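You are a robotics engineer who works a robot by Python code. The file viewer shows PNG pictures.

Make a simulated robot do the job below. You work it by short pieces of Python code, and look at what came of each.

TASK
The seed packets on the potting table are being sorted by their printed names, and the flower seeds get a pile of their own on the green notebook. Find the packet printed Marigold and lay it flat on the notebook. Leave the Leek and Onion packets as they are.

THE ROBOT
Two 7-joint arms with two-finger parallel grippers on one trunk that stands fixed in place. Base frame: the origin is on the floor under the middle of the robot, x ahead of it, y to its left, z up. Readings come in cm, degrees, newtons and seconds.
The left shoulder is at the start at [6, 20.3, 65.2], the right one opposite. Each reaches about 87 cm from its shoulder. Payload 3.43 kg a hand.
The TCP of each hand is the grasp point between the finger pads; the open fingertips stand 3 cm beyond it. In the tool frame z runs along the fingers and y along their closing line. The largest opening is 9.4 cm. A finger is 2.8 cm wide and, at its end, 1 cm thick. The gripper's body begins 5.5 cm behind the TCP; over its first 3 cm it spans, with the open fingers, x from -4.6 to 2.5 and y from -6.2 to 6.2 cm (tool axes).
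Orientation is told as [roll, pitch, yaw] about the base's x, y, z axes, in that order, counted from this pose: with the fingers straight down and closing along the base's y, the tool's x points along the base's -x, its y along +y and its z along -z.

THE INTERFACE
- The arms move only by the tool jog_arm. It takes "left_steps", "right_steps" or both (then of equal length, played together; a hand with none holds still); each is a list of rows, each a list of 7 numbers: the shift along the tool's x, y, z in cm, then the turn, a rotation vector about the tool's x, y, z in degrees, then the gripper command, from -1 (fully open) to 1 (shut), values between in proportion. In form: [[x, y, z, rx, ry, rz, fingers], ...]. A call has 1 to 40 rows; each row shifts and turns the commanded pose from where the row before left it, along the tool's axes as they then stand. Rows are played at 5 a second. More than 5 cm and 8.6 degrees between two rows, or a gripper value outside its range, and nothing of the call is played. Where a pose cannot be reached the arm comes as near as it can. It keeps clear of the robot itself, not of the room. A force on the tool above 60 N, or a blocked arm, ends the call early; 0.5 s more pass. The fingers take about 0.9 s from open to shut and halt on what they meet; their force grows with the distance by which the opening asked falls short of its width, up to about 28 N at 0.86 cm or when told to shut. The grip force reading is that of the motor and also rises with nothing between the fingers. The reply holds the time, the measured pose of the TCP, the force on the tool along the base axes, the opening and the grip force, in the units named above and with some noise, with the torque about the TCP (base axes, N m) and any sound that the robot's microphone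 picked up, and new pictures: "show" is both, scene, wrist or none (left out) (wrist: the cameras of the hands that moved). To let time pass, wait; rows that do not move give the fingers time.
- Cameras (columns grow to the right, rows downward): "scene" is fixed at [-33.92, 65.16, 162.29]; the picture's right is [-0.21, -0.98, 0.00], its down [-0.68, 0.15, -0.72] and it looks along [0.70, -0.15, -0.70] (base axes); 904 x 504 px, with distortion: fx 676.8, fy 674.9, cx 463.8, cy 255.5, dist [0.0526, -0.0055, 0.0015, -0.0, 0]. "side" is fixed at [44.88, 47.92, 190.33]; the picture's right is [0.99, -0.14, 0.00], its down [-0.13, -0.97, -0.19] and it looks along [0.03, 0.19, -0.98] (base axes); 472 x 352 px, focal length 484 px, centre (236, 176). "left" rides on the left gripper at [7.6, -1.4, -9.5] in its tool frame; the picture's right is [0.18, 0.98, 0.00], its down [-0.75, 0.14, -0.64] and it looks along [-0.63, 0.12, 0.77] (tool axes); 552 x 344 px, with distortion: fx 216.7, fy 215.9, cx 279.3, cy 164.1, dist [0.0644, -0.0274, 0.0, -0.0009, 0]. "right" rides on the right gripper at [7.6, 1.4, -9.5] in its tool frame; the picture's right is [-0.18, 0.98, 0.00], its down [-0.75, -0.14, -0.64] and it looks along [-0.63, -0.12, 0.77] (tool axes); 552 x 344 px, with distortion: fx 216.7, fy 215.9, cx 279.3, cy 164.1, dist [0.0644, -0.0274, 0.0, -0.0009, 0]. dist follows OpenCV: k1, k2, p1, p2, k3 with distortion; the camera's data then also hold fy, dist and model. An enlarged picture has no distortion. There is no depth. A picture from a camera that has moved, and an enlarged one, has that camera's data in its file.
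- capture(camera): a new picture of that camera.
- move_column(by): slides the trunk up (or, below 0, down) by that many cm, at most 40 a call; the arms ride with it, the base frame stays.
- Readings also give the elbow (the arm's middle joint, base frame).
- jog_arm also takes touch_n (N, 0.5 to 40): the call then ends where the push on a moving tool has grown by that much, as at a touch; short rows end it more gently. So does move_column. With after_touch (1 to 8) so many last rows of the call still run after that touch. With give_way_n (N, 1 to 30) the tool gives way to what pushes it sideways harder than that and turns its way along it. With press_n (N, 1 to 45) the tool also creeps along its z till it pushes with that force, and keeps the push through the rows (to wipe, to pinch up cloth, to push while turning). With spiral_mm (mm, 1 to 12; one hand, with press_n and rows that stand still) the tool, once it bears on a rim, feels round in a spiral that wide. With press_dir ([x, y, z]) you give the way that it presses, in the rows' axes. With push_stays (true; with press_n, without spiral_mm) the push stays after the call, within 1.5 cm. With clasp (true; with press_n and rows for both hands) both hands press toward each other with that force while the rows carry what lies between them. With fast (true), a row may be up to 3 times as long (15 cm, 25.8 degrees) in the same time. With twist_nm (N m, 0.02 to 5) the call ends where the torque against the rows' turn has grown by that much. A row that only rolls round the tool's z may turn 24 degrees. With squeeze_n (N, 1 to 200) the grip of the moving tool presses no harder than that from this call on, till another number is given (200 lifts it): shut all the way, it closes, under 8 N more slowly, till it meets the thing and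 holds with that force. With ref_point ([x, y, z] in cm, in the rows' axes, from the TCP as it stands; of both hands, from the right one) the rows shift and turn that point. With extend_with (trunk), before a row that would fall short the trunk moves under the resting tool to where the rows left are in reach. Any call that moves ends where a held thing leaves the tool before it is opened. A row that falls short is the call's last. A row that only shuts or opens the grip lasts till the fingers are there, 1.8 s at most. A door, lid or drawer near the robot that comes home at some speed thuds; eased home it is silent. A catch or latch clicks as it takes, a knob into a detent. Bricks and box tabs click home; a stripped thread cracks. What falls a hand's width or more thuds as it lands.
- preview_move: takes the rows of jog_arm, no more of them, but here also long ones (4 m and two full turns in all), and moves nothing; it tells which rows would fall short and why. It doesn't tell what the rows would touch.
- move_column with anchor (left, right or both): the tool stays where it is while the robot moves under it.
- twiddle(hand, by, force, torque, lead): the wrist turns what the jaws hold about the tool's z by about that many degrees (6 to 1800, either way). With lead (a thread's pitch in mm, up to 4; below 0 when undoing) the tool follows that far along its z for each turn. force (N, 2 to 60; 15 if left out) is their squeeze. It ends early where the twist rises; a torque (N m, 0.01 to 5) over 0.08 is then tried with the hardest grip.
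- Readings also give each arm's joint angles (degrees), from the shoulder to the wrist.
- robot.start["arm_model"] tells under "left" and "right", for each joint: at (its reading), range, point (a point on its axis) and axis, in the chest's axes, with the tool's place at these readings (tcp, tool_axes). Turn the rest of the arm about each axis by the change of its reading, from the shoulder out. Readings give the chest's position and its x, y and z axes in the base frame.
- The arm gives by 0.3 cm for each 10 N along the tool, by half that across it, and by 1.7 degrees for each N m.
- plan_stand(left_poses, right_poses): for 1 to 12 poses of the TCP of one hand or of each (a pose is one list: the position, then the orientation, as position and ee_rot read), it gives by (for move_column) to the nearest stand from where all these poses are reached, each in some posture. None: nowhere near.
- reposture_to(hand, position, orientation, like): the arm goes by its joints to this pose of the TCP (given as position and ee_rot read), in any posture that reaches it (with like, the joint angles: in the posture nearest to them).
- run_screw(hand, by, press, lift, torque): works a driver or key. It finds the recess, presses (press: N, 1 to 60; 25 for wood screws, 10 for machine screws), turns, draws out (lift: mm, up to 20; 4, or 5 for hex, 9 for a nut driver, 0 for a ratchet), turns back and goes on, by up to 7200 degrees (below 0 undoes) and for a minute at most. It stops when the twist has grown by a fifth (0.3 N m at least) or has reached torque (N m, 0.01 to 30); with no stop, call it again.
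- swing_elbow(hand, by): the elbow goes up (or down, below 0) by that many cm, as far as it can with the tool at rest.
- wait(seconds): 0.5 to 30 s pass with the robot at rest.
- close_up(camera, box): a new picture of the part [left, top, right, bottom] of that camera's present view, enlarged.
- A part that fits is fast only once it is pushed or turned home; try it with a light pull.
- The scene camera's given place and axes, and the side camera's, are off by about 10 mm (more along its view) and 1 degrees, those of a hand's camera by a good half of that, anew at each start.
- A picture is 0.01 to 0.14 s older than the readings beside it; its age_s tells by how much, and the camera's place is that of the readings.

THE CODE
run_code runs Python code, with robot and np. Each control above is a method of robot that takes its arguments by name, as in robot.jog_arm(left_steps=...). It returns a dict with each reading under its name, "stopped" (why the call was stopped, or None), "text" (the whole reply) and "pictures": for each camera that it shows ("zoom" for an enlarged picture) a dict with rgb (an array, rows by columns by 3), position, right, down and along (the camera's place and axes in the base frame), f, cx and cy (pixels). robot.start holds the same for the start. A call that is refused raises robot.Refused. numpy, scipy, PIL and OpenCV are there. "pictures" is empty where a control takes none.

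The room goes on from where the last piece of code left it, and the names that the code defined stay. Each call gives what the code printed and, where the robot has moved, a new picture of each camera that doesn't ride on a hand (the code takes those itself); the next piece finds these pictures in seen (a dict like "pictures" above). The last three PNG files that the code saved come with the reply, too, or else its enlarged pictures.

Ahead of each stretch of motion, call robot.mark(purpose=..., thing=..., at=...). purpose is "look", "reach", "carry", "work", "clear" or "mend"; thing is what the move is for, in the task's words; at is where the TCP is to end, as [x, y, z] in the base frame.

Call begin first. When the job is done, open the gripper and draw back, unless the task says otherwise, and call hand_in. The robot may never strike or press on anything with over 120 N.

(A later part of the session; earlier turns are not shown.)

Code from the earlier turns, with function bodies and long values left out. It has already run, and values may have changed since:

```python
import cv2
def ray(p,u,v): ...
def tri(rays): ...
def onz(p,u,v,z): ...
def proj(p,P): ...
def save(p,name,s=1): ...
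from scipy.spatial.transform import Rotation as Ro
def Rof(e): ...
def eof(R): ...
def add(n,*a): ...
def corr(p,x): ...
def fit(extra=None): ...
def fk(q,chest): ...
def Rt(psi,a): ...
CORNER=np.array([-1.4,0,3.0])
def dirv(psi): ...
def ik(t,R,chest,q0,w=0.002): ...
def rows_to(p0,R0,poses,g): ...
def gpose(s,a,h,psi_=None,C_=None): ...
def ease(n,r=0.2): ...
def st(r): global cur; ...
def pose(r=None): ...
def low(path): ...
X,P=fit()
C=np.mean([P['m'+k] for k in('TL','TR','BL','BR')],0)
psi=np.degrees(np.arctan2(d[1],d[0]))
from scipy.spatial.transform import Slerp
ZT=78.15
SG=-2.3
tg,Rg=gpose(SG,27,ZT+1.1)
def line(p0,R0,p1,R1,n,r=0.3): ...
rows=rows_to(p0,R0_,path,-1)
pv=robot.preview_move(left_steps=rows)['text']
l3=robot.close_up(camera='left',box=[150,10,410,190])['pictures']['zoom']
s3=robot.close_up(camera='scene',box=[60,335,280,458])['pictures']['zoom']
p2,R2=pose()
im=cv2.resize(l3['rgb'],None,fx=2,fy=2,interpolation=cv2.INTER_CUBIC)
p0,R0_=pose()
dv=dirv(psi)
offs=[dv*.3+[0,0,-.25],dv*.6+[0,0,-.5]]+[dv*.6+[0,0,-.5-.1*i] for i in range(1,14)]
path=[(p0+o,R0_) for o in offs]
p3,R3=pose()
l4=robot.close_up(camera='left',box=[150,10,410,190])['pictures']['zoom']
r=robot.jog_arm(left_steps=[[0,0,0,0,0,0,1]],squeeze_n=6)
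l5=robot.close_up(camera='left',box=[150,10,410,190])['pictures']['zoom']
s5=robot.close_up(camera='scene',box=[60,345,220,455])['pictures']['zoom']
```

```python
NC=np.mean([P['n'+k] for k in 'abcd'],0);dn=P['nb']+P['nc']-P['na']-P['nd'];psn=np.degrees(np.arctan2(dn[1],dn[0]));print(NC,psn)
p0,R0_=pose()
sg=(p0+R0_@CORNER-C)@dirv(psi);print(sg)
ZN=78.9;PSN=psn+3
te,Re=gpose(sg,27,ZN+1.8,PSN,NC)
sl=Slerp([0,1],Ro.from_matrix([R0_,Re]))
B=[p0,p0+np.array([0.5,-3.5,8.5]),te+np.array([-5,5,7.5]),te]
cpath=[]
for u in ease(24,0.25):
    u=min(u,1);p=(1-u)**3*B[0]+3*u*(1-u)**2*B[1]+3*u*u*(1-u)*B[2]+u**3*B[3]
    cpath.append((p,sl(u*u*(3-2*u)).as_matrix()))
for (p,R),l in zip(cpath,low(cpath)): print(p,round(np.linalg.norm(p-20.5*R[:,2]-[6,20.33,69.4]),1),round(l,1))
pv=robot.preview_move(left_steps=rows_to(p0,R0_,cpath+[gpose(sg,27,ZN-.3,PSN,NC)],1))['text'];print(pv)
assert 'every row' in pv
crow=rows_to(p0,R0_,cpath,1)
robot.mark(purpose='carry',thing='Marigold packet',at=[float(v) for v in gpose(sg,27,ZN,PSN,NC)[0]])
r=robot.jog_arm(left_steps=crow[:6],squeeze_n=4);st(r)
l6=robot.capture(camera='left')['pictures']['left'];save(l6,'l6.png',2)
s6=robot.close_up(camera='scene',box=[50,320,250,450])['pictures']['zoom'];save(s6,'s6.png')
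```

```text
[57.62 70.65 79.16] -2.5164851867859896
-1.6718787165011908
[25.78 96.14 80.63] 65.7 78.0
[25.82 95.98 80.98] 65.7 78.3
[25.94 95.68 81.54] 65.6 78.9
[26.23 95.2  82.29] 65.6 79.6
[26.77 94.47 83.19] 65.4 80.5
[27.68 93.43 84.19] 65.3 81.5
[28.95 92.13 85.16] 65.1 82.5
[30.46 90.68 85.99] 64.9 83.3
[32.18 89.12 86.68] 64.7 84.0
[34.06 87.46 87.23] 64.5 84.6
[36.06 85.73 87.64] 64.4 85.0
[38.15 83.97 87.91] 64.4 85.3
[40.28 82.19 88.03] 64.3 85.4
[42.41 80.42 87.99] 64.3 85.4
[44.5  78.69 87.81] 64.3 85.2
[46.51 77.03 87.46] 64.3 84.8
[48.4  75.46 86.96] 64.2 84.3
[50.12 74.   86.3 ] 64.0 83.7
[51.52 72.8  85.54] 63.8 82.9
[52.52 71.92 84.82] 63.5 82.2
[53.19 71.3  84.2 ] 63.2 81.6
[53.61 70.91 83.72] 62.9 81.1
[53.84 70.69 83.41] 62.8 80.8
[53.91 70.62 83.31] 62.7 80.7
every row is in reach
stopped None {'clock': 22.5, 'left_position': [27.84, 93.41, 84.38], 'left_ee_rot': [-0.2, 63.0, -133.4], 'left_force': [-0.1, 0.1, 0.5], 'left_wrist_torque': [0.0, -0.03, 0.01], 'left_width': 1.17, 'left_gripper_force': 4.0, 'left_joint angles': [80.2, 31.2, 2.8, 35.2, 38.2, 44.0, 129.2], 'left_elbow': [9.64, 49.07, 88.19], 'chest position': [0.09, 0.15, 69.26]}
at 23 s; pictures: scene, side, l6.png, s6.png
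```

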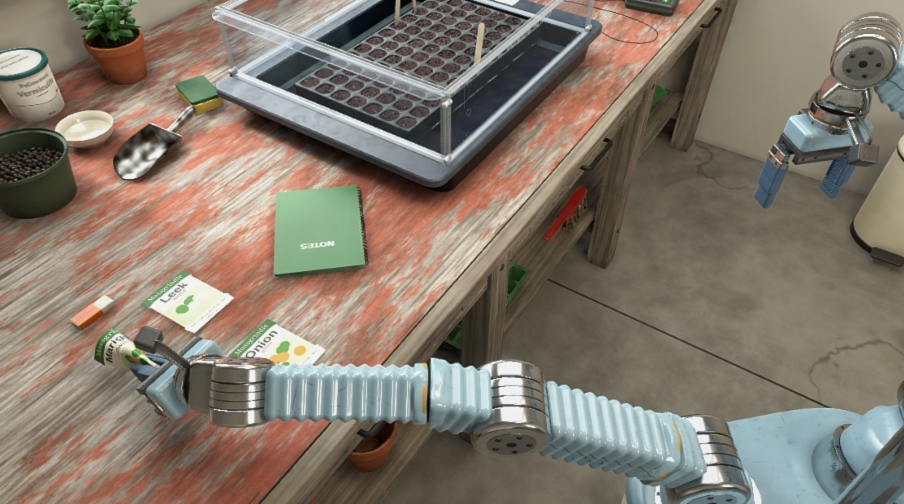

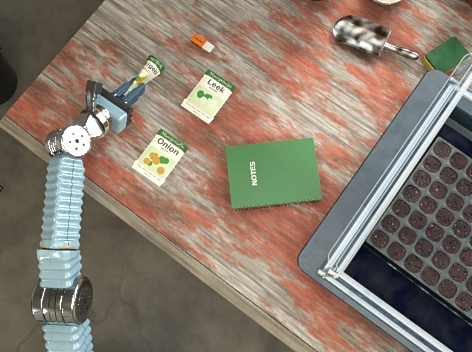

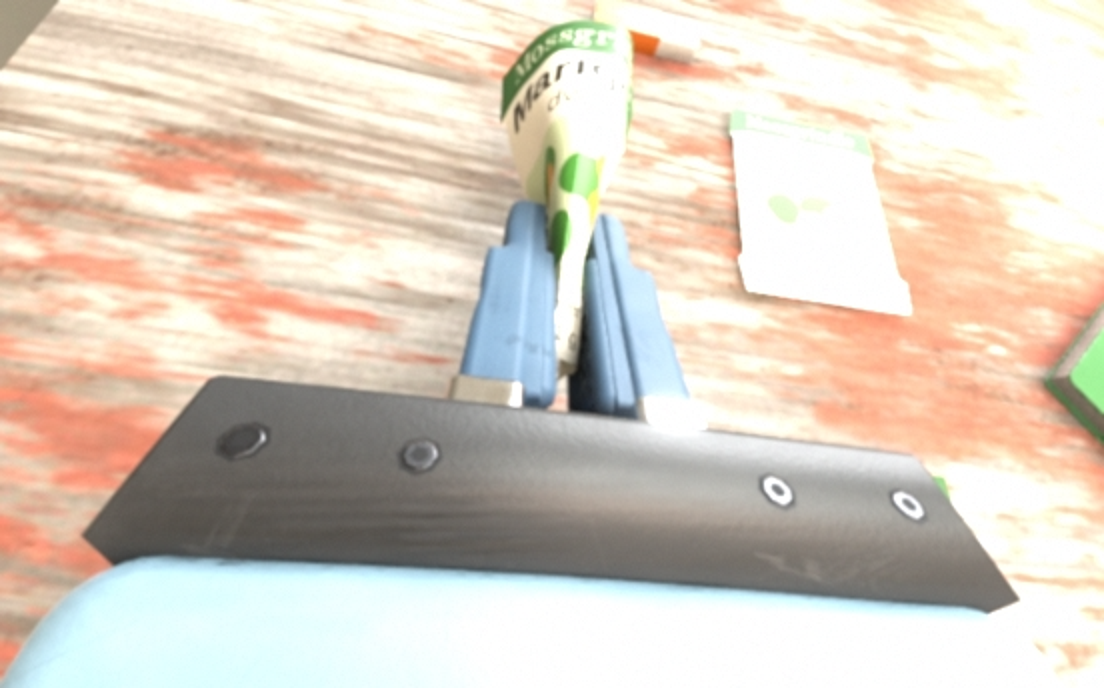

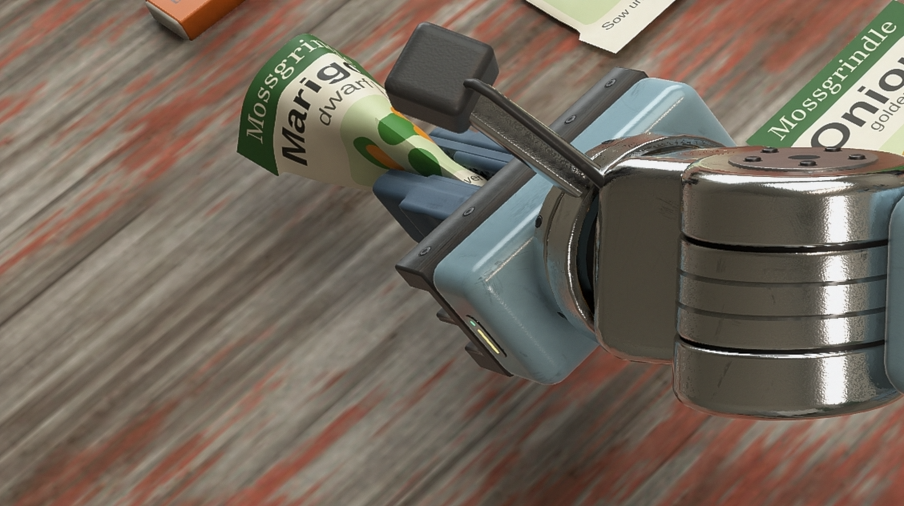

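```python
r=robot.jog_arm(left_steps=crow[6:]);st(r)
l7=robot.capture(camera='left')['pictures']['left'];l7['cam']='left';l7['Rt']=pose()[1]
im=cv2.resize(l7['rgb'],None,fx=2,fy=2,interpolation=cv2.INTER_CUBIC)
for k in 'abcd':
    u=proj(corr(l7,X),P['n'+k]-[0,0,.2])*2;cv2.circle(im,(int(u[0]),int(u[1])),3,(255,0,0),-1)
save(im,'l7.png')
s7=robot.close_up(camera='scene',box=[215,170,425,300])['pictures']['zoom'];save(s7,'s7.png')
d7=robot.close_up(camera='side',box=[200,115,345,225])['pictures']['zoom'];save(d7,'d7.png',2)
```

```text
stopped None {'clock': 27.6, 'left_position': [54.09, 70.77, 83.26], 'left_ee_rot': [-0.2, 62.6, -179.1], 'left_force': [-0.6, 0.4, 0.2], 'left_wrist_torque': [0.02, 0.01, 0.02], 'left_width': 1.13, 'left_gripper_force': 3.6, 'left_joint angles': [60.1, 26.9, 14.4, 51.5, 37.6, 52.3, 108.7], 'left_elbow': [16.11, 44.99, 91.21], 'chest position': [0.12, 0.13, 69.26]}
at 28 s; pictures: scene, side, l7.png, s7.png, d7.png
```

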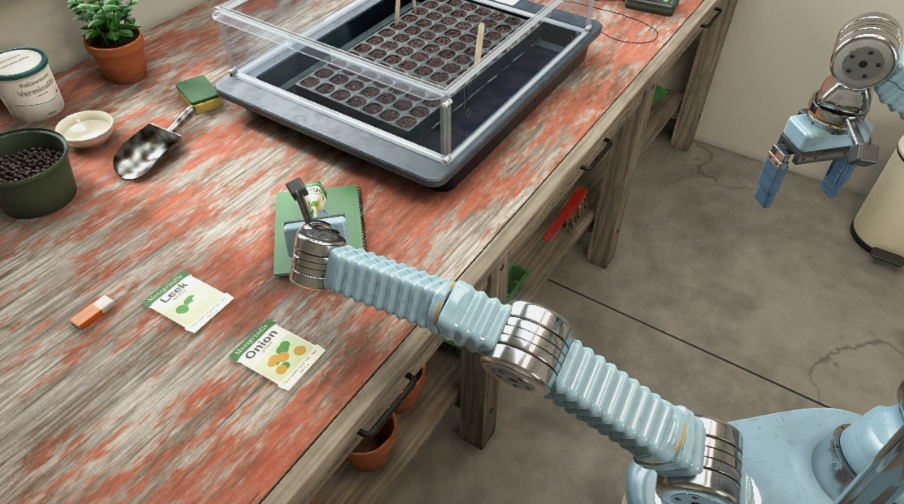

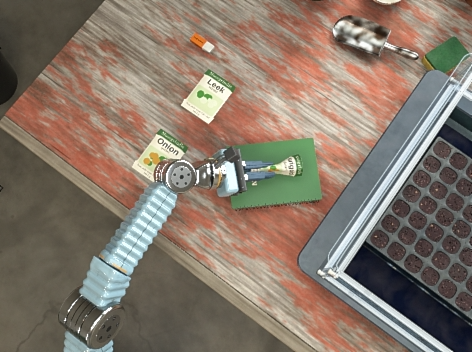

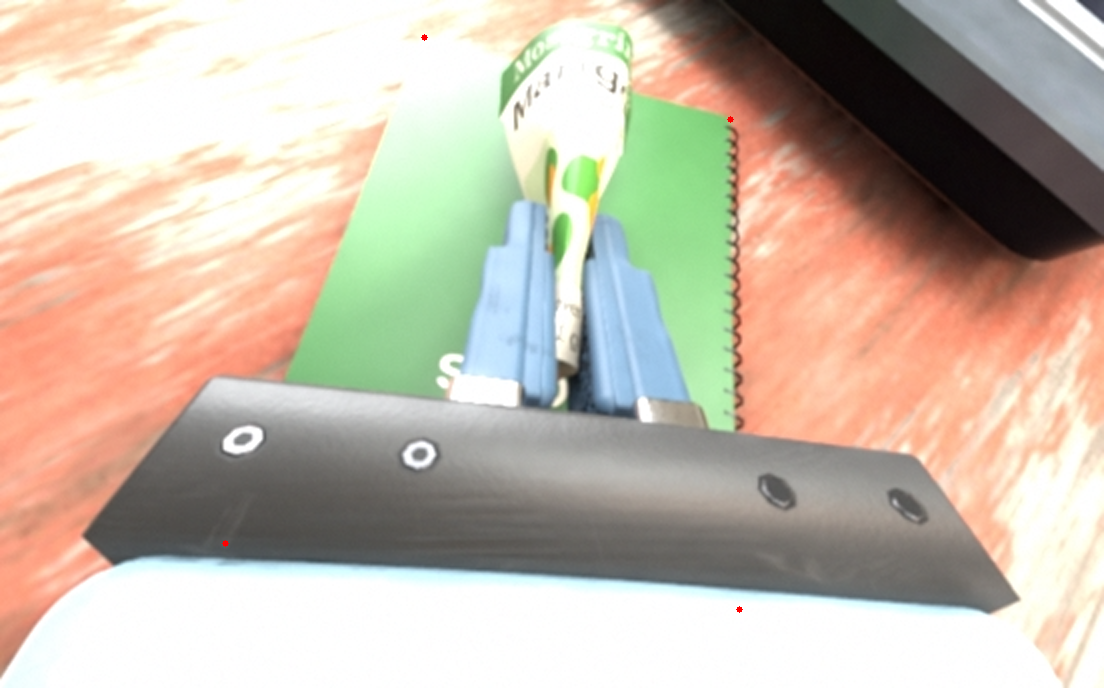

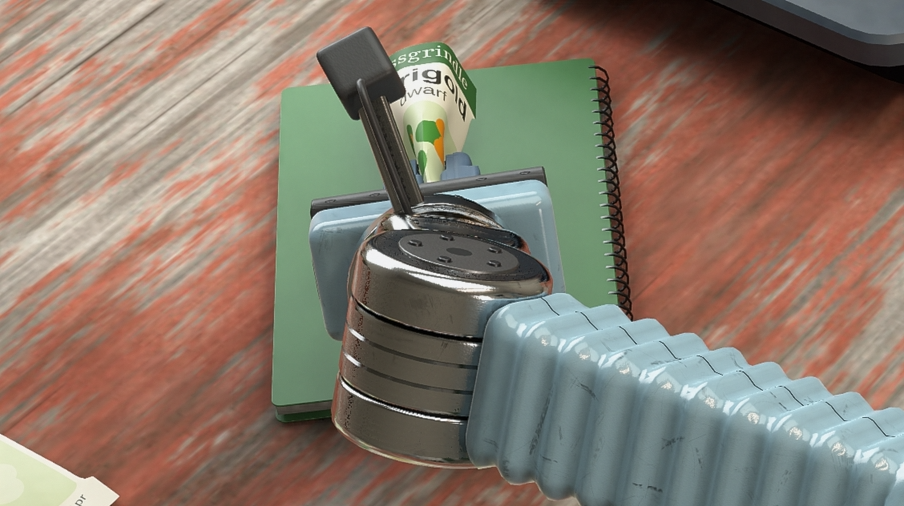

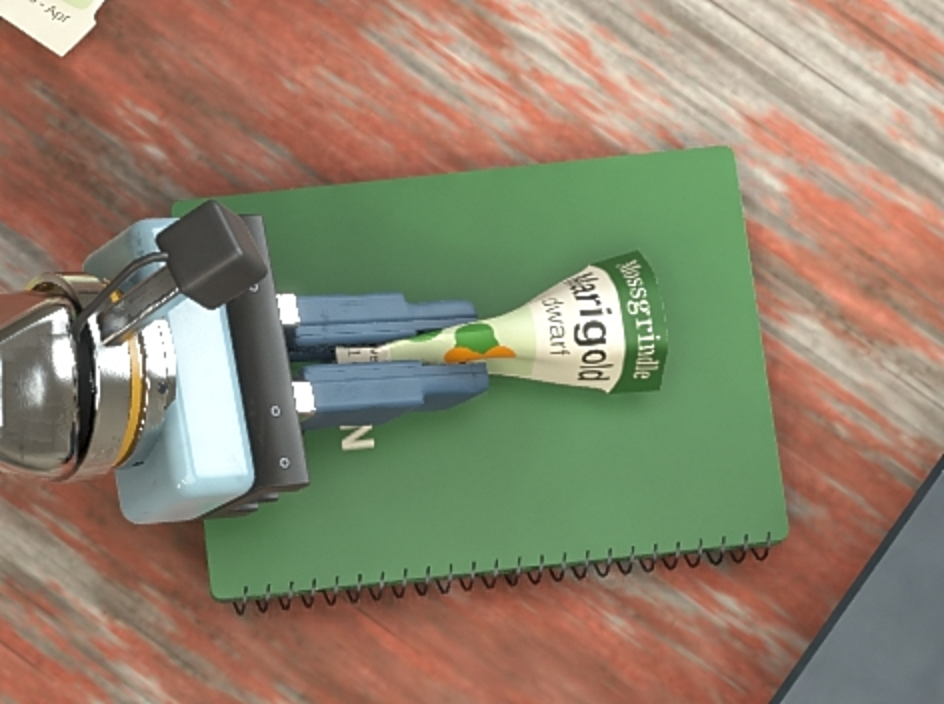

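```python
p0,R0_=pose()
print([p0+R0_@[-1.4,sy*4.69,3] for sy in(-1,1)])
offs=[np.array([0,0,-z]) for z in [.35,.7,1.0,1.2]+[1.2+.1*i for i in range(1,12)]]
r=robot.jog_arm(left_steps=rows_to(p0,R0_,[(p0+o,R0_) for o in offs],1),touch_n=1.5);st(r)
p4,R4=pose();print([p4+R4@[-1.4,sy*4.69,3] for sy in(-1,1)])
l8=robot.close_up(camera='left',box=[130,0,430,200])['pictures']['zoom'];save(l8,'l8.png',2)
```

```text
[array([56.02, 75.5 , 80.64]), array([56.2 , 66.12, 80.63])]
stopped stopped in row 8 (left hand): the force on the tool changed by as much as was asked; the commanded pose now lies on the row's line, as far along as the tool got {'clock': 29.7, 'left_position': [53.99, 70.69, 81.94], 'left_ee_rot': [-1.0, 62.7, 179.6], 'left_force': [-0.2, -0.4, 1.4], 'left_wrist_torque': [-0.01, -0.02, 0.02], 'left_width': 1.14, 'left_gripper_force': 2.7, 'left_joint angles': [61.1, 27.2, 15.1, 53.5, 38.9, 51.1, 105.9], 'left_elbow': [16.02, 45.14, 90.76], 'chest position': [0.11, 0.12, 69.26]}
[array([55.97, 75.42, 79.36]), array([56.05, 66.04, 79.28])]
at 30 s; pictures: scene, side, l8.png
```

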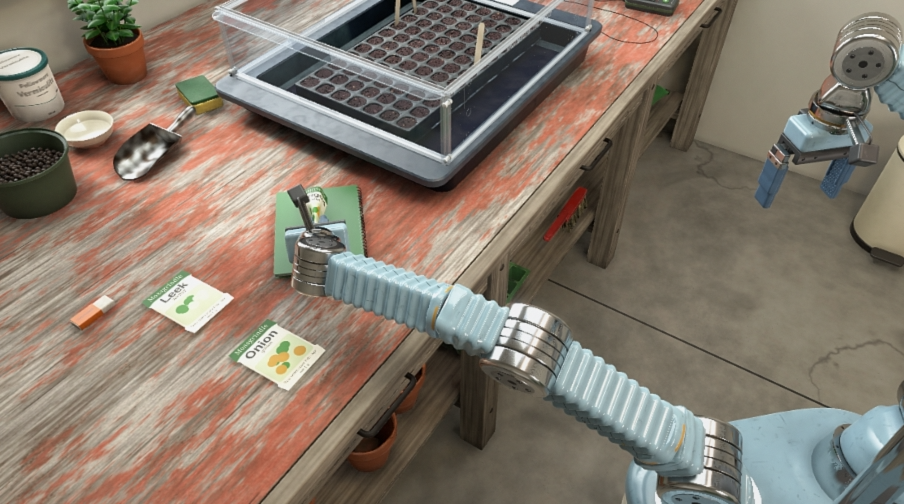

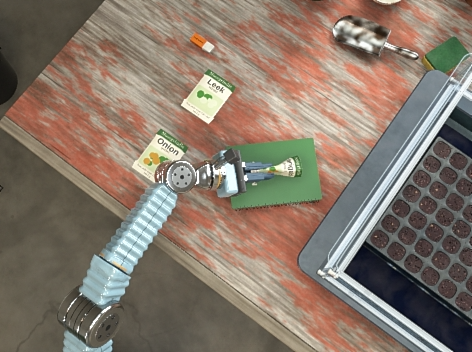

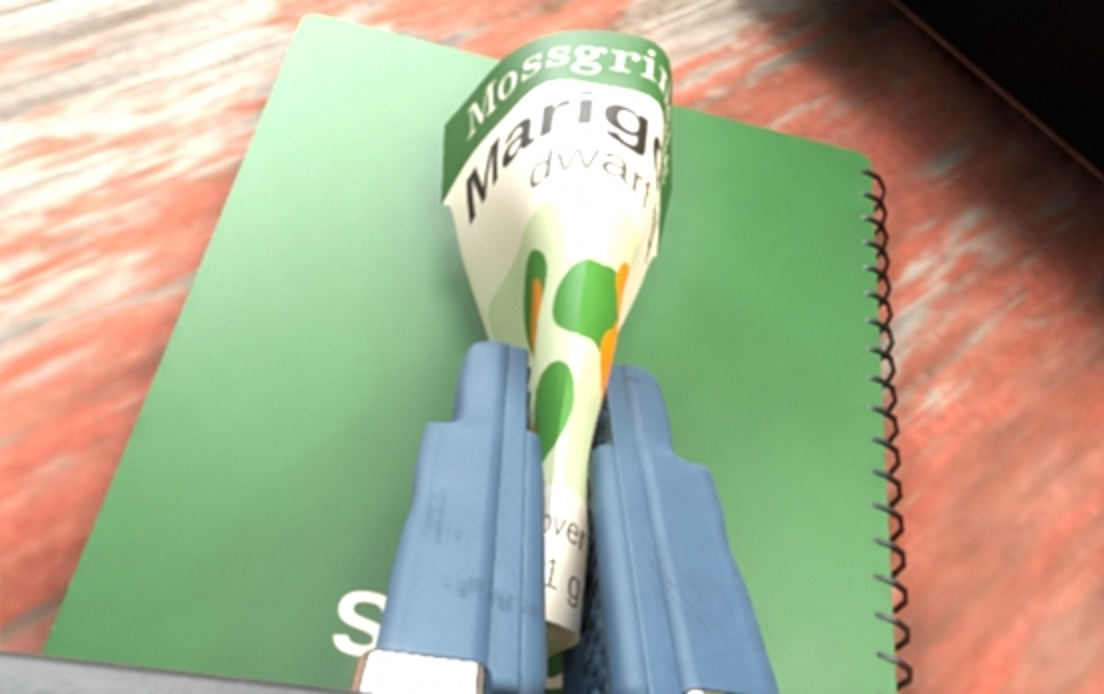

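```python
robot.mark(purpose='clear',thing='Marigold packet',at=[float(v) for v in p4])
gs=np.linspace(0.66,-1,15)
r=robot.jog_arm(left_steps=[[0,0,0,0,0,0,float(g)] for g in gs]);st(r)
l9=robot.close_up(camera='left',box=[130,0,430,200])['pictures']['zoom'];save(l9,'l9.png',2)
d9=robot.close_up(camera='side',box=[200,115,345,225])['pictures']['zoom'];save(d9,'d9.png',2)
```

```text
stopped None {'clock': 38.3, 'left_position': [53.99, 70.65, 81.95], 'left_ee_rot': [-0.8, 63.0, 179.8], 'left_force': [0.0, 0.8, 0.9], 'left_mean force': [0.05, 0.16, 1.0], 'left_wrist_torque': [-0.07, -0.04, -0.01], 'left_width': 9.39, 'left_gripper_force': 0.1, 'left_joint angles': [61.3, 27.1, 15.2, 53.8, 39.4, 51.0, 105.5], 'left_elbow': [15.68, 45.15, 91.09], 'chest position': [0.11, 0.11, 69.27]}
at 39 s; pictures: scene, side, l9.png, d9.png
```

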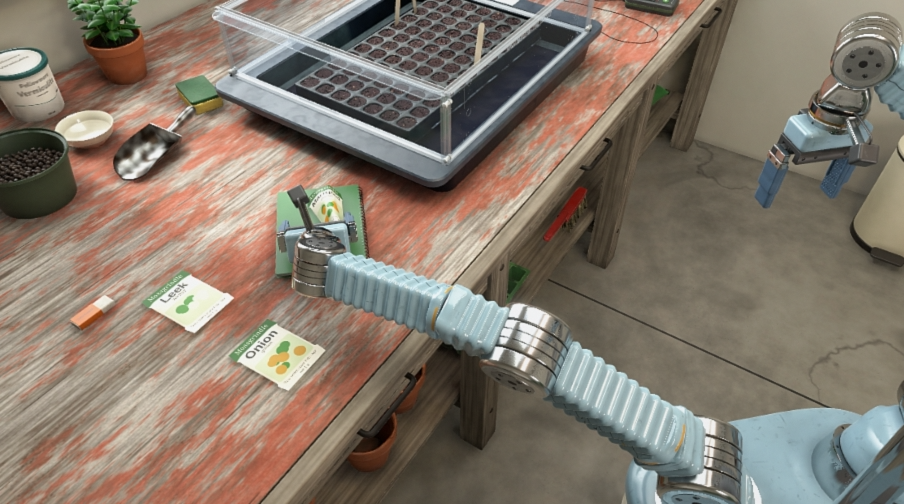

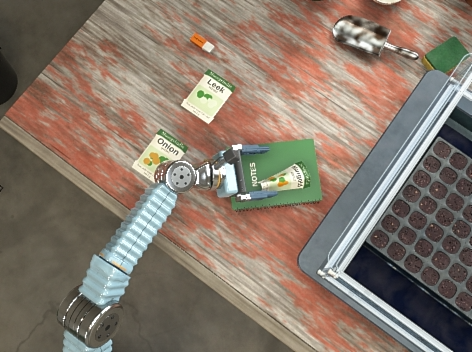

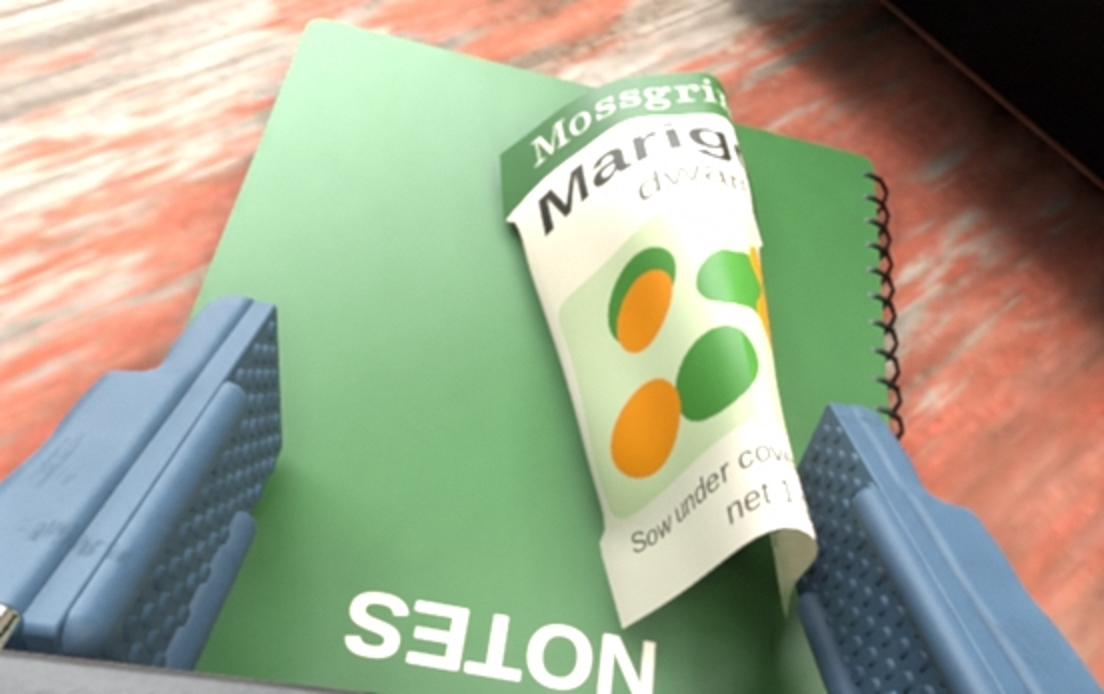

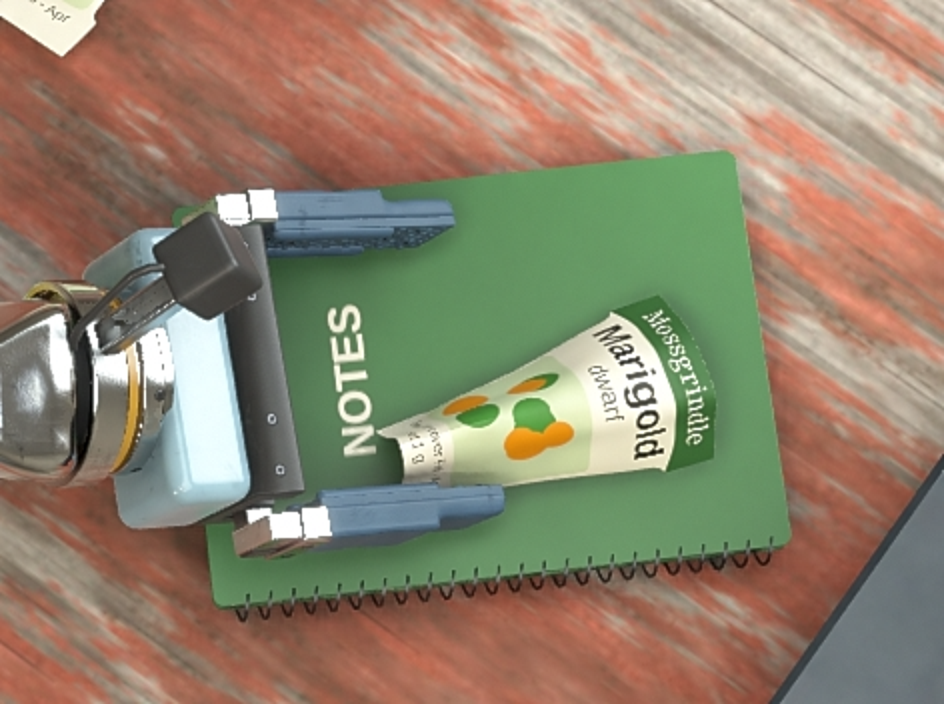

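```python
import time
time.sleep(2)
la=robot.close_up(camera='left',box=[260,80,400,200])['pictures']['zoom'];save(la,'la.png',2)
rr=robot.close_up(camera='side',box=[240,150,320,210]);da=rr['pictures']['zoom'];save(da,'da.png',2)
sa=robot.close_up(camera='scene',box=[270,175,390,245])['pictures']['zoom'];save(sa,'sa.png')
print(rr['text'])
```

```text
5.87 times; it has an f, cx and cy of its own
at 39 s; pictures: la.png, da.png, sa.png
```

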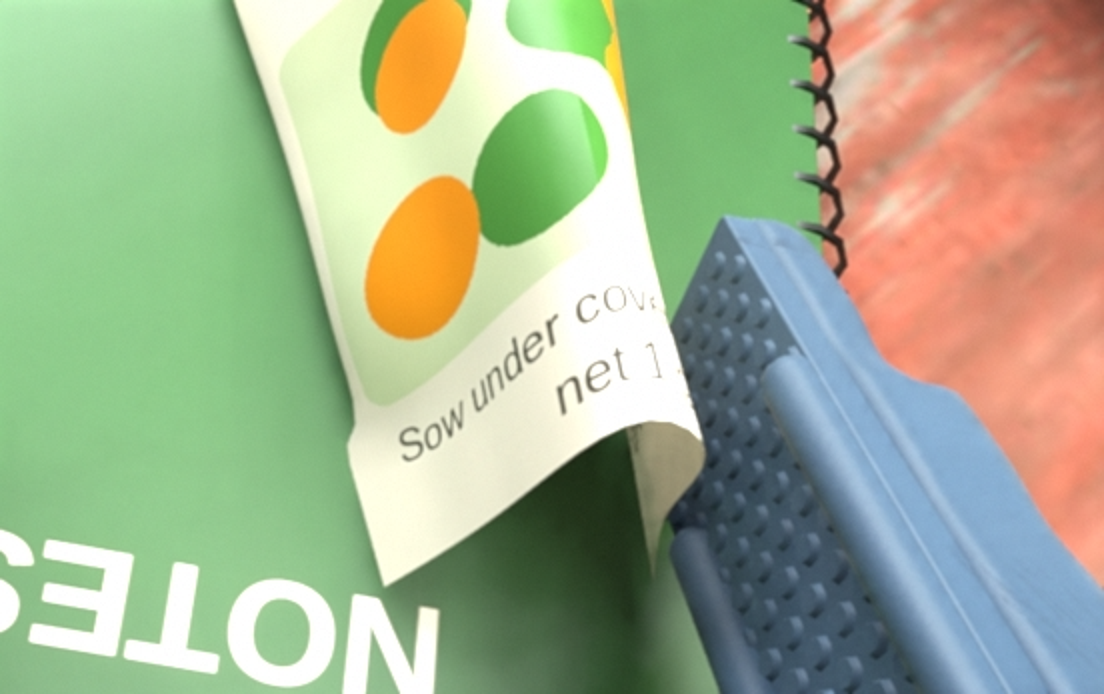

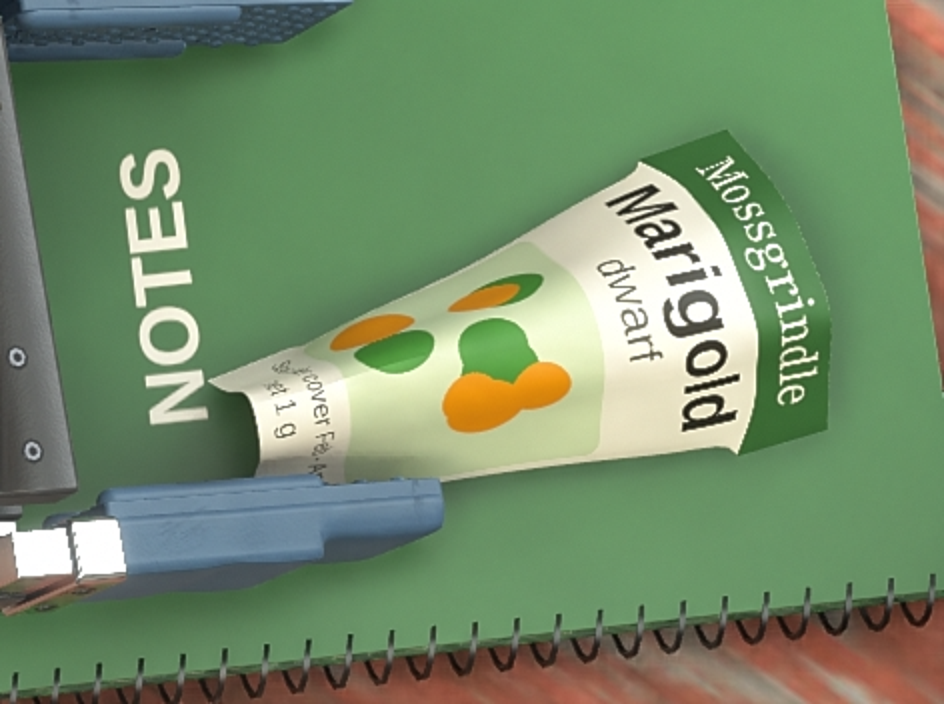

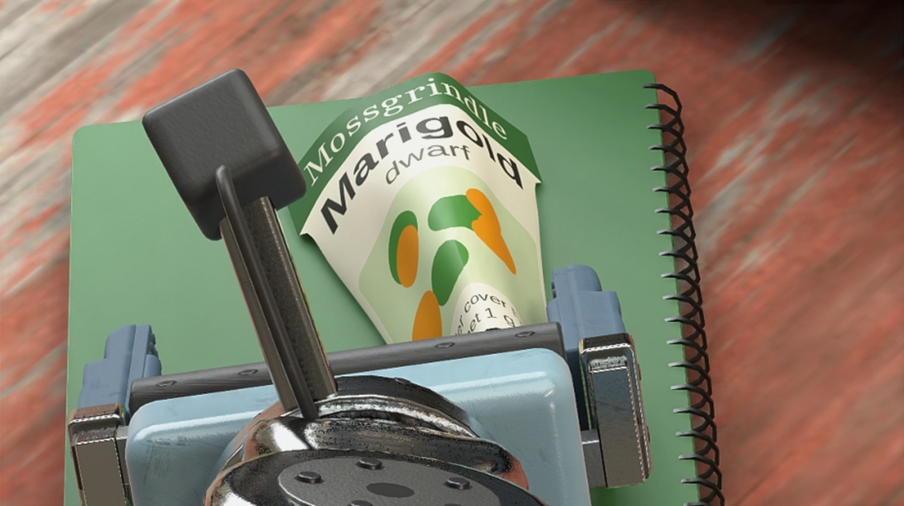

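```python
p5,R5=pose()
for p in (la,l9): p['cam']='left';p['Rt']=R5
da['cam']='side';d9['cam']='side';sa['cam']='scene'
def T(*a): 
    Pp,e=tri([ray(corr(p,X),u,v) for p,u,v in a]);return Pp,np.round(e,2)
print('BL',T((la,386/2,585/2),(da,208/2,382/2)))
print('TL',T((l9,501/2,155/2),(da,727/2,129/2),(sa,287,208)))
print('TLin',T((l9,506/2,220/2),(da,639/2,163/2),(sa,300,233)))
print('TR',T((da,828/2,428/2),(sa,534,152)))
print('TRin',T((da,738/2,455/2),(sa,542,183)))
print('ridge far',T((l9,712/2,74/2),(sa,440,72)))
print('ridge near',T((la,655/2,421/2),(da,256/2,408/2)))
print('green',T((la,560/2,160/2),(da,395/2,350/2),(sa,450,270)))
print('orange',T((la,421/2,257/2),(da,371/2,332/2)))
for z in (79.1,79.4):
    print('BR',onz(corr(la,X),653/2,570/2,z),'R edge',onz(corr(la,X),628/2,435/2,z),onz(corr(da,X),450/2,480/2,z))
print('nb',T((l9,310/2,16/2),(d9,735/2,149/2),(sa,73,127)),'nc',T((l9,868/2,156/2),(d9,791/2,547/2),(sa,654,69)))
print([p5+R5@[-1.4,sy*4.69,3] for sy in(-1,1)])
```

```text
BL (array([53.6 , 68.82, 79.21]), array([0.01, 0.01]))
TL (array([64.71, 72.35, 79.01]), array([0.24, 0.08, 0.27]))
TLin (array([62.82, 71.97, 79.33]), array([0.06, 0.03, 0.06]))
TR (array([65.69, 66.06, 78.67]), array([0.12, 0.12]))
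TRin (array([63.76, 65.83, 79.2 ]), array([0.01, 0.01]))
ridge far (array([65.94, 67.97, 81.44]), array([0., 0.]))
ridge near (array([54.11, 67.47, 83.1 ]), array([0.04, 0.04]))
green (array([56.96, 68.23, 82.72]), array([0.07, 0.06, 0.06]))
orange (array([56.79, 69.03, 80.96]), array([0.01, 0.01]))
BR [54.26 65.56 79.1 ] R edge [56.   65.82 79.1 ] [58.04 66.19 79.1 ]
BR [54.15 65.7  79.4 ] R edge [55.84 65.96 79.4 ] [58.01 66.14 79.4 ]
nb (array([68.49, 77.49, 79.04]), array([0.05, 0.01, 0.05])) nc (array([67.88, 62.56, 79.  ]), array([0.08, 0.1 , 0.05]))
[array([55.99, 75.37, 79.37]), array([56.07, 66.  , 79.31])]
at 39 s; pictures: none, as the robot has not moved
```

```python
ZN=79.0
PH,PA=38,43
def ppose(x,y,z,h=None,a=None):
    R=Rt(PH if h is None else h,PA if a is None else a);return np.array([x,y,z])-R@CORNER,R
p0,R0_=pose()
c0=p0+R0_@CORNER;print(c0)
lift=[(p0+np.array(o),R0_) for o in ([0,-.05,.4],[0,-.3,1.4],[0,-.5,3.0],[.2,-.6,4.5],[.6,-.7,5.4])]
over=line(*lift[-1],*ppose(63.8,68.5,83.4),9)
for p,R in lift+over+[ppose(63.8,69.7,79.2)]: print(p,round(np.linalg.norm(p-20.5*R[:,2]-[6,20.33,69.4]),1))
pv=robot.preview_move(left_steps=rows_to(p0,R0_,lift+over+[ppose(63.8,69.7,79.2)],-1))['text'];print(pv)
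robot.mark(purpose='mend',thing='Marigold packet',at=[float(v) for v in over[-1][0]])
r=robot.jog_arm(left_steps=rows_to(p0,R0_,lift,-1),squeeze_n=200);st(r)
lb=robot.close_up(camera='left',box=[150,20,450,220])['pictures']['zoom'];save(lb,'lb.png',2);lb['cam']='left';lb['Rt']=pose()[1]
db=robot.close_up(camera='side',box=[240,150,320,210])['pictures']['zoom'];save(db,'db.png',2);db['cam']='side'
sb=robot.close_up(camera='scene',box=[270,175,390,245])['pictures']['zoom'];save(sb,'sb.png');sb['cam']='scene'
```

```text
[56.03 70.68 79.34]
[53.99 70.6  82.35] 62.3
[53.99 70.35 83.35] 62.5
[53.99 70.15 84.95] 62.9
[54.19 70.05 86.45] 63.6
[54.59 69.95 87.35] 64.1
[54.83 69.89 87.32] 64.0
[55.55 69.69 87.25] 63.7
[56.76 69.37 87.12] 63.6
[58.06 69.02 86.98] 63.7
[59.36 68.67 86.84] 64.1
[60.66 68.32 86.7 ] 64.8
[61.86 68.   86.57] 65.7
[62.58 67.8  86.5 ] 66.4
[62.82 67.74 86.47] 66.7
[62.82 68.94 82.27] 65.6
every row is in reach
stopped None {'clock': 40.0, 'left_position': [54.48, 69.98, 87.31], 'left_ee_rot': [-0.9, 62.8, 179.6], 'left_force': [0.1, 0.3, 0.5], 'left_wrist_torque': [0.03, 0.03, 0.0], 'left_width': 9.39, 'left_gripper_force': 0.0, 'left_joint angles': [56.5, 27.5, 12.2, 43.3, 34.5, 57.3, 114.8], 'left_elbow': [16.99, 44.51, 91.25], 'chest position': [0.12, 0.12, 69.26]}
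at 41 s; pictures: scene, side, lb.png, db.png, sb.png
```

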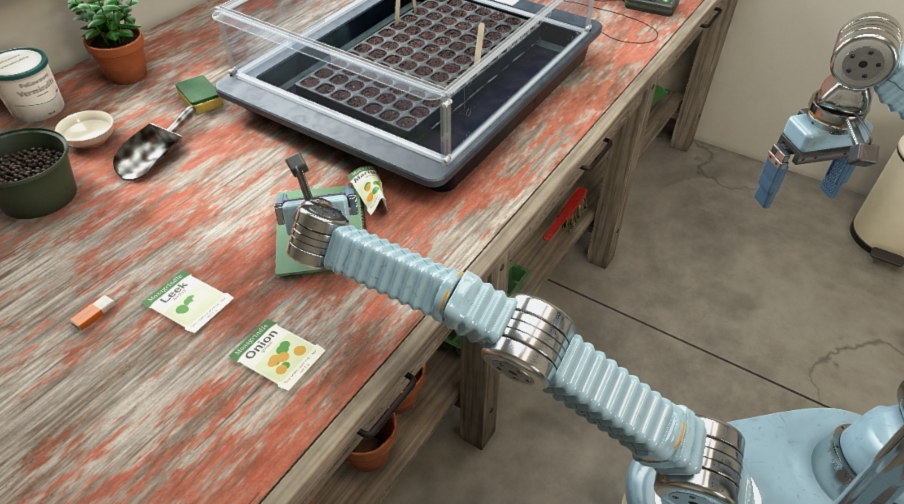

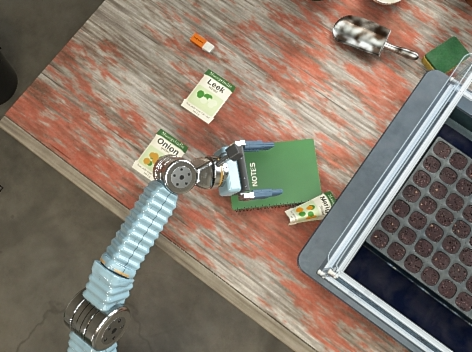

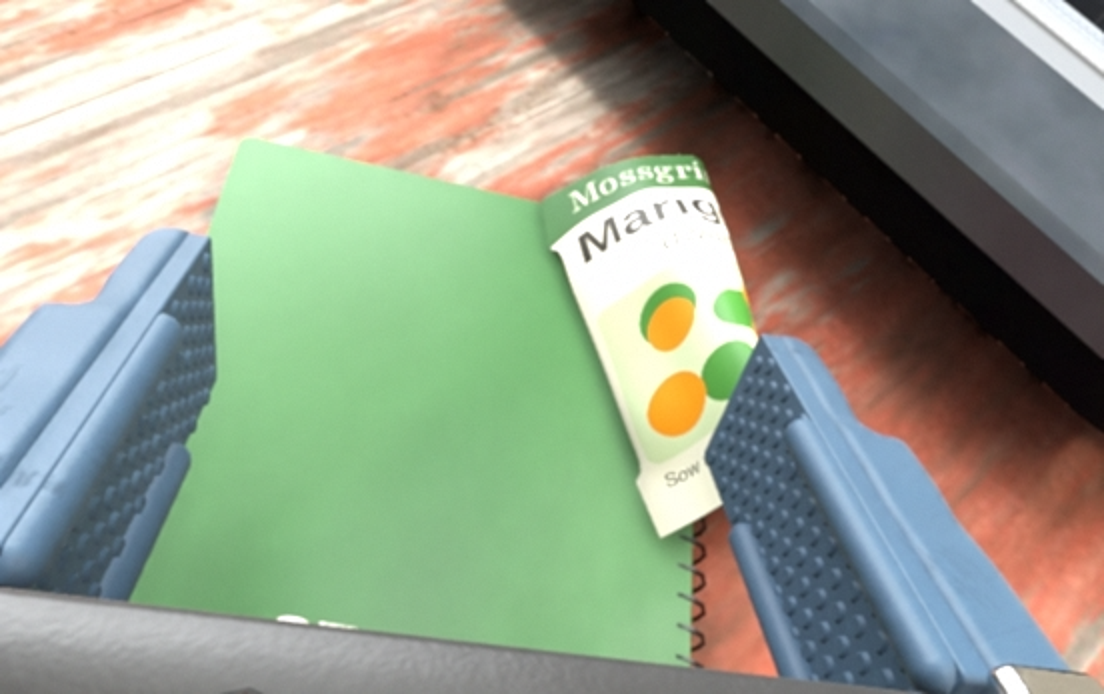

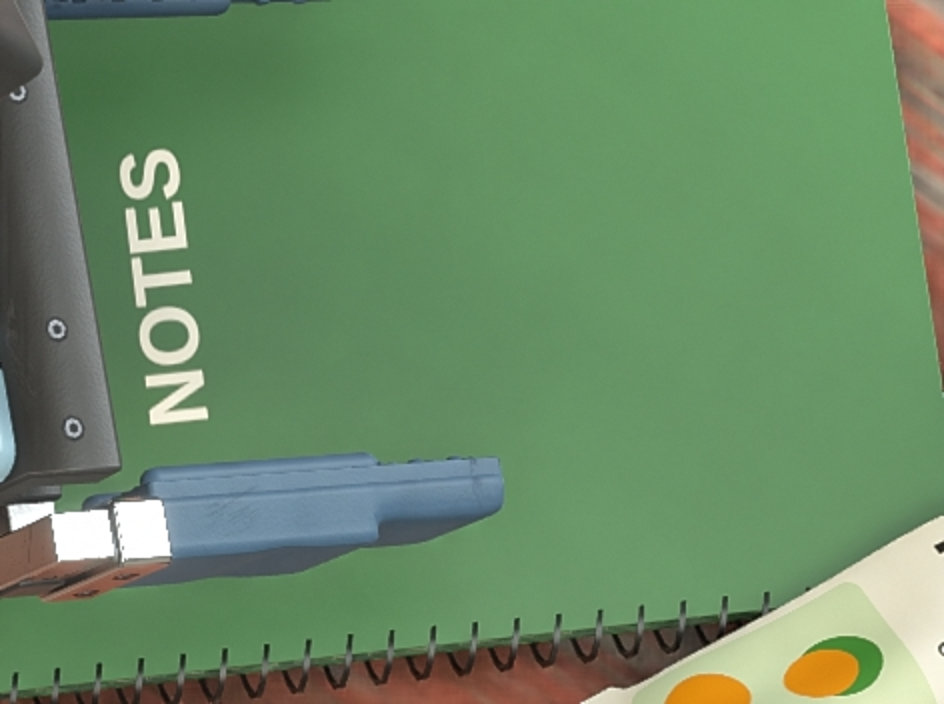

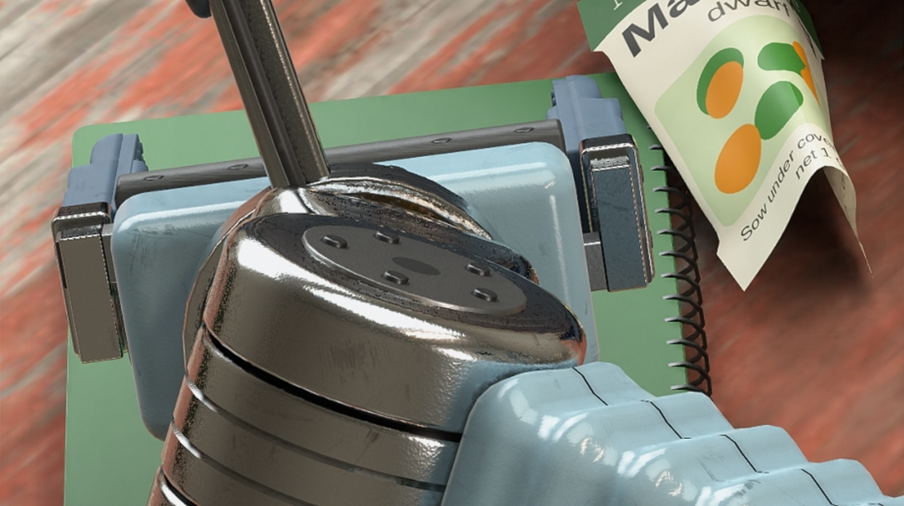

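```python
def cu(cam,box,name=None,s=1):
    p=robot.close_up(camera=cam,box=box)['pictures']['zoom'];p['cam']=cam
    if cam=='left': p['Rt']=pose()[1]
    if name: save(p,name+'.png',s)
    return p
dc=cu('side',[265,175,355,243],'dc',2)
sc=cu('scene',[315,150,435,225],'sc')
lc=cu('left',[290,20,490,170],'lc',2)
```

```text
at 41 s; pictures: dc.png, sc.png, lc.png
```

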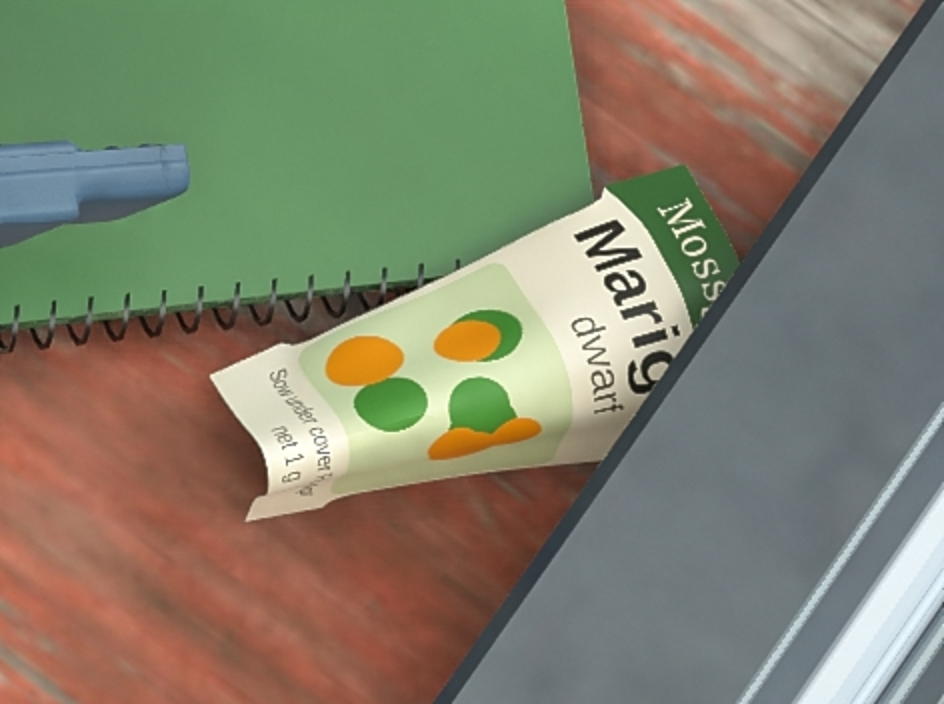

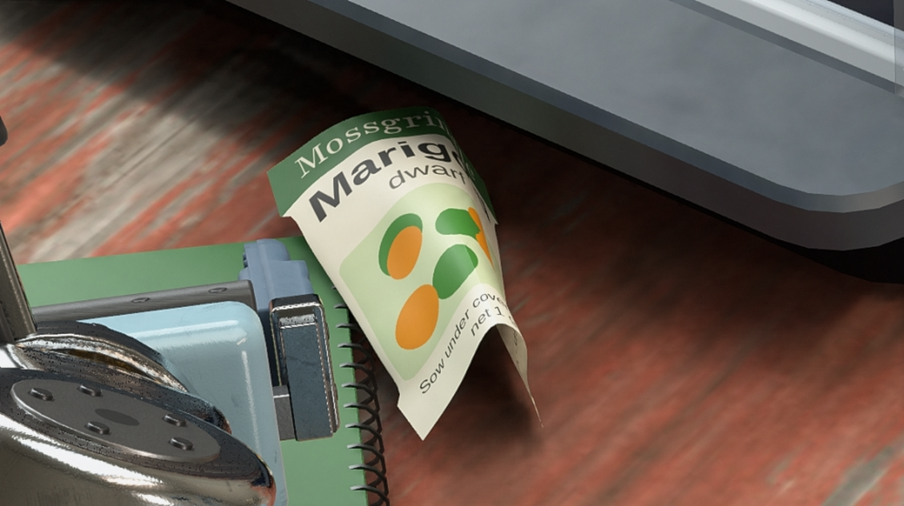

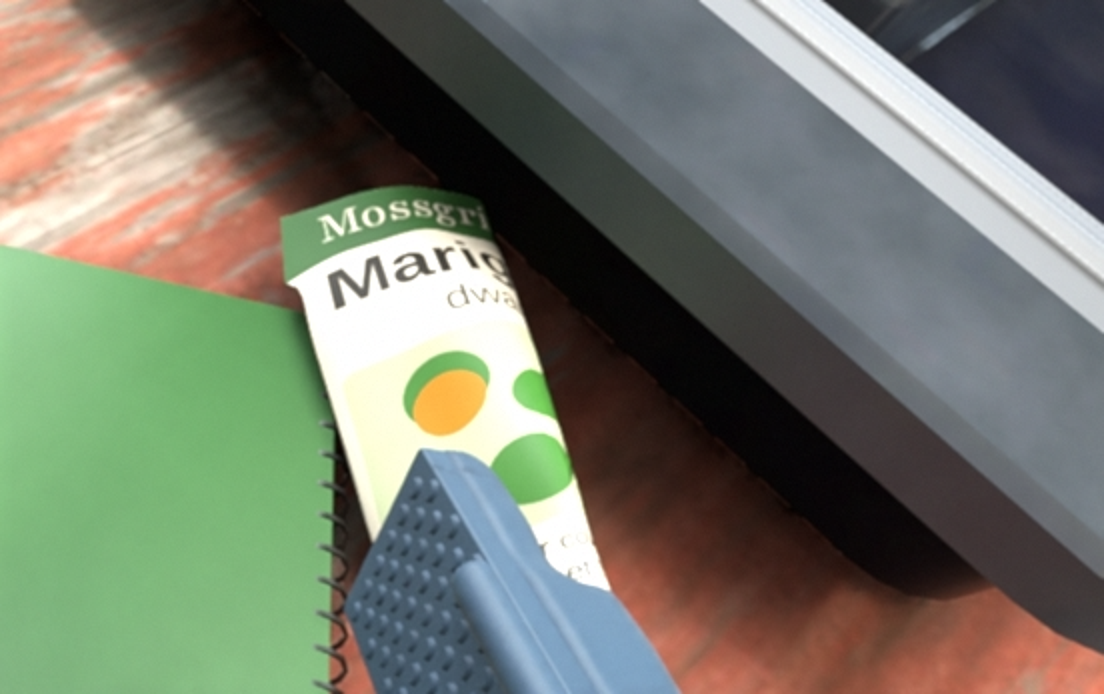

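```python
print('BL',T((dc,210/2,376/2),(sc,422,440)))
print('BLin',T((dc,280/2,343/2),(sc,397,403)))
print('BR',T((dc,245/2,521/2),(sc,542,426)))
print('TL',T((dc,684/2,164/2),(sc,267,172),(lc,280/2,216/2)))
print('TLin',T((dc,605/2,186/2),(sc,280,216),(lc,286/2,283/2)))
print('ridge near',T((dc,267/2,470/2),(sc,500,323)))
print('ridge far',T((sc,415,107),(lc,425/2,186/2)))
print('green',T((dc,390/2,403/2),(sc,455,271)))
print('orange',T((dc,364/2,360/2),(sc,418,317)))
print('orange2',T((dc,467/2,341/2),(sc,404,252),(lc,449/2,402/2)))
print('TRin',onz(corr(sc,X),497,224,78.3),'R edge',onz(corr(dc,X),600/2,461/2,78.3))
print('base',[onz(corr(lc,X),u/2,v/2,78.1) for u,v in ((330,85),(500,240),(660,385),(840,555),(930,598))])
dd=cu('side',[270,130,440,300],'dd',2)
sd=cu('scene',[290,70,530,230],'sd')
ld=robot.capture(camera='left')['pictures']['left'];ld['cam']='left';ld['Rt']=pose()[1];save(ld,'ld.png',2)
```

```text
BL (array([58.76, 61.29, 79.12]), array([0.03, 0.03]))
BLin (array([60.43, 61.78, 79.07]), array([0.02, 0.02]))
BR (array([59.02, 58.03, 78.8 ]), array([0.04, 0.04]))
TL (array([69.92, 64.31, 79.9 ]), array([0.02, 0.03, 0.03]))
TLin (array([68.1 , 64.11, 79.7 ]), array([0.01, 0.06, 0.06]))
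ridge near (array([59.25, 58.81, 82.4 ]), array([0.1, 0.1]))
ridge far (array([73.23, 59.81, 78.94]), array([0.05, 0.05]))
green (array([62.17, 59.78, 81.94]), array([0.01, 0.01]))
orange (array([61.96, 60.92, 80.68]), array([0.01, 0.01]))
orange2 (array([64.2 , 60.97, 81.1 ]), array([0.01, 0.03, 0.04]))
TRin [68.35 58.11 78.3 ] R edge [67.15 58.18 78.3 ]
base [array([77.47, 62.09, 78.1 ]), array([72.72, 57.16, 78.1 ]), array([68.63, 52.88, 78.1 ]), array([64.16, 48.49, 78.1 ]), array([63.32, 46.07, 78.1 ])]
at 41 s; pictures: dd.png, sd.png, ld.png
```

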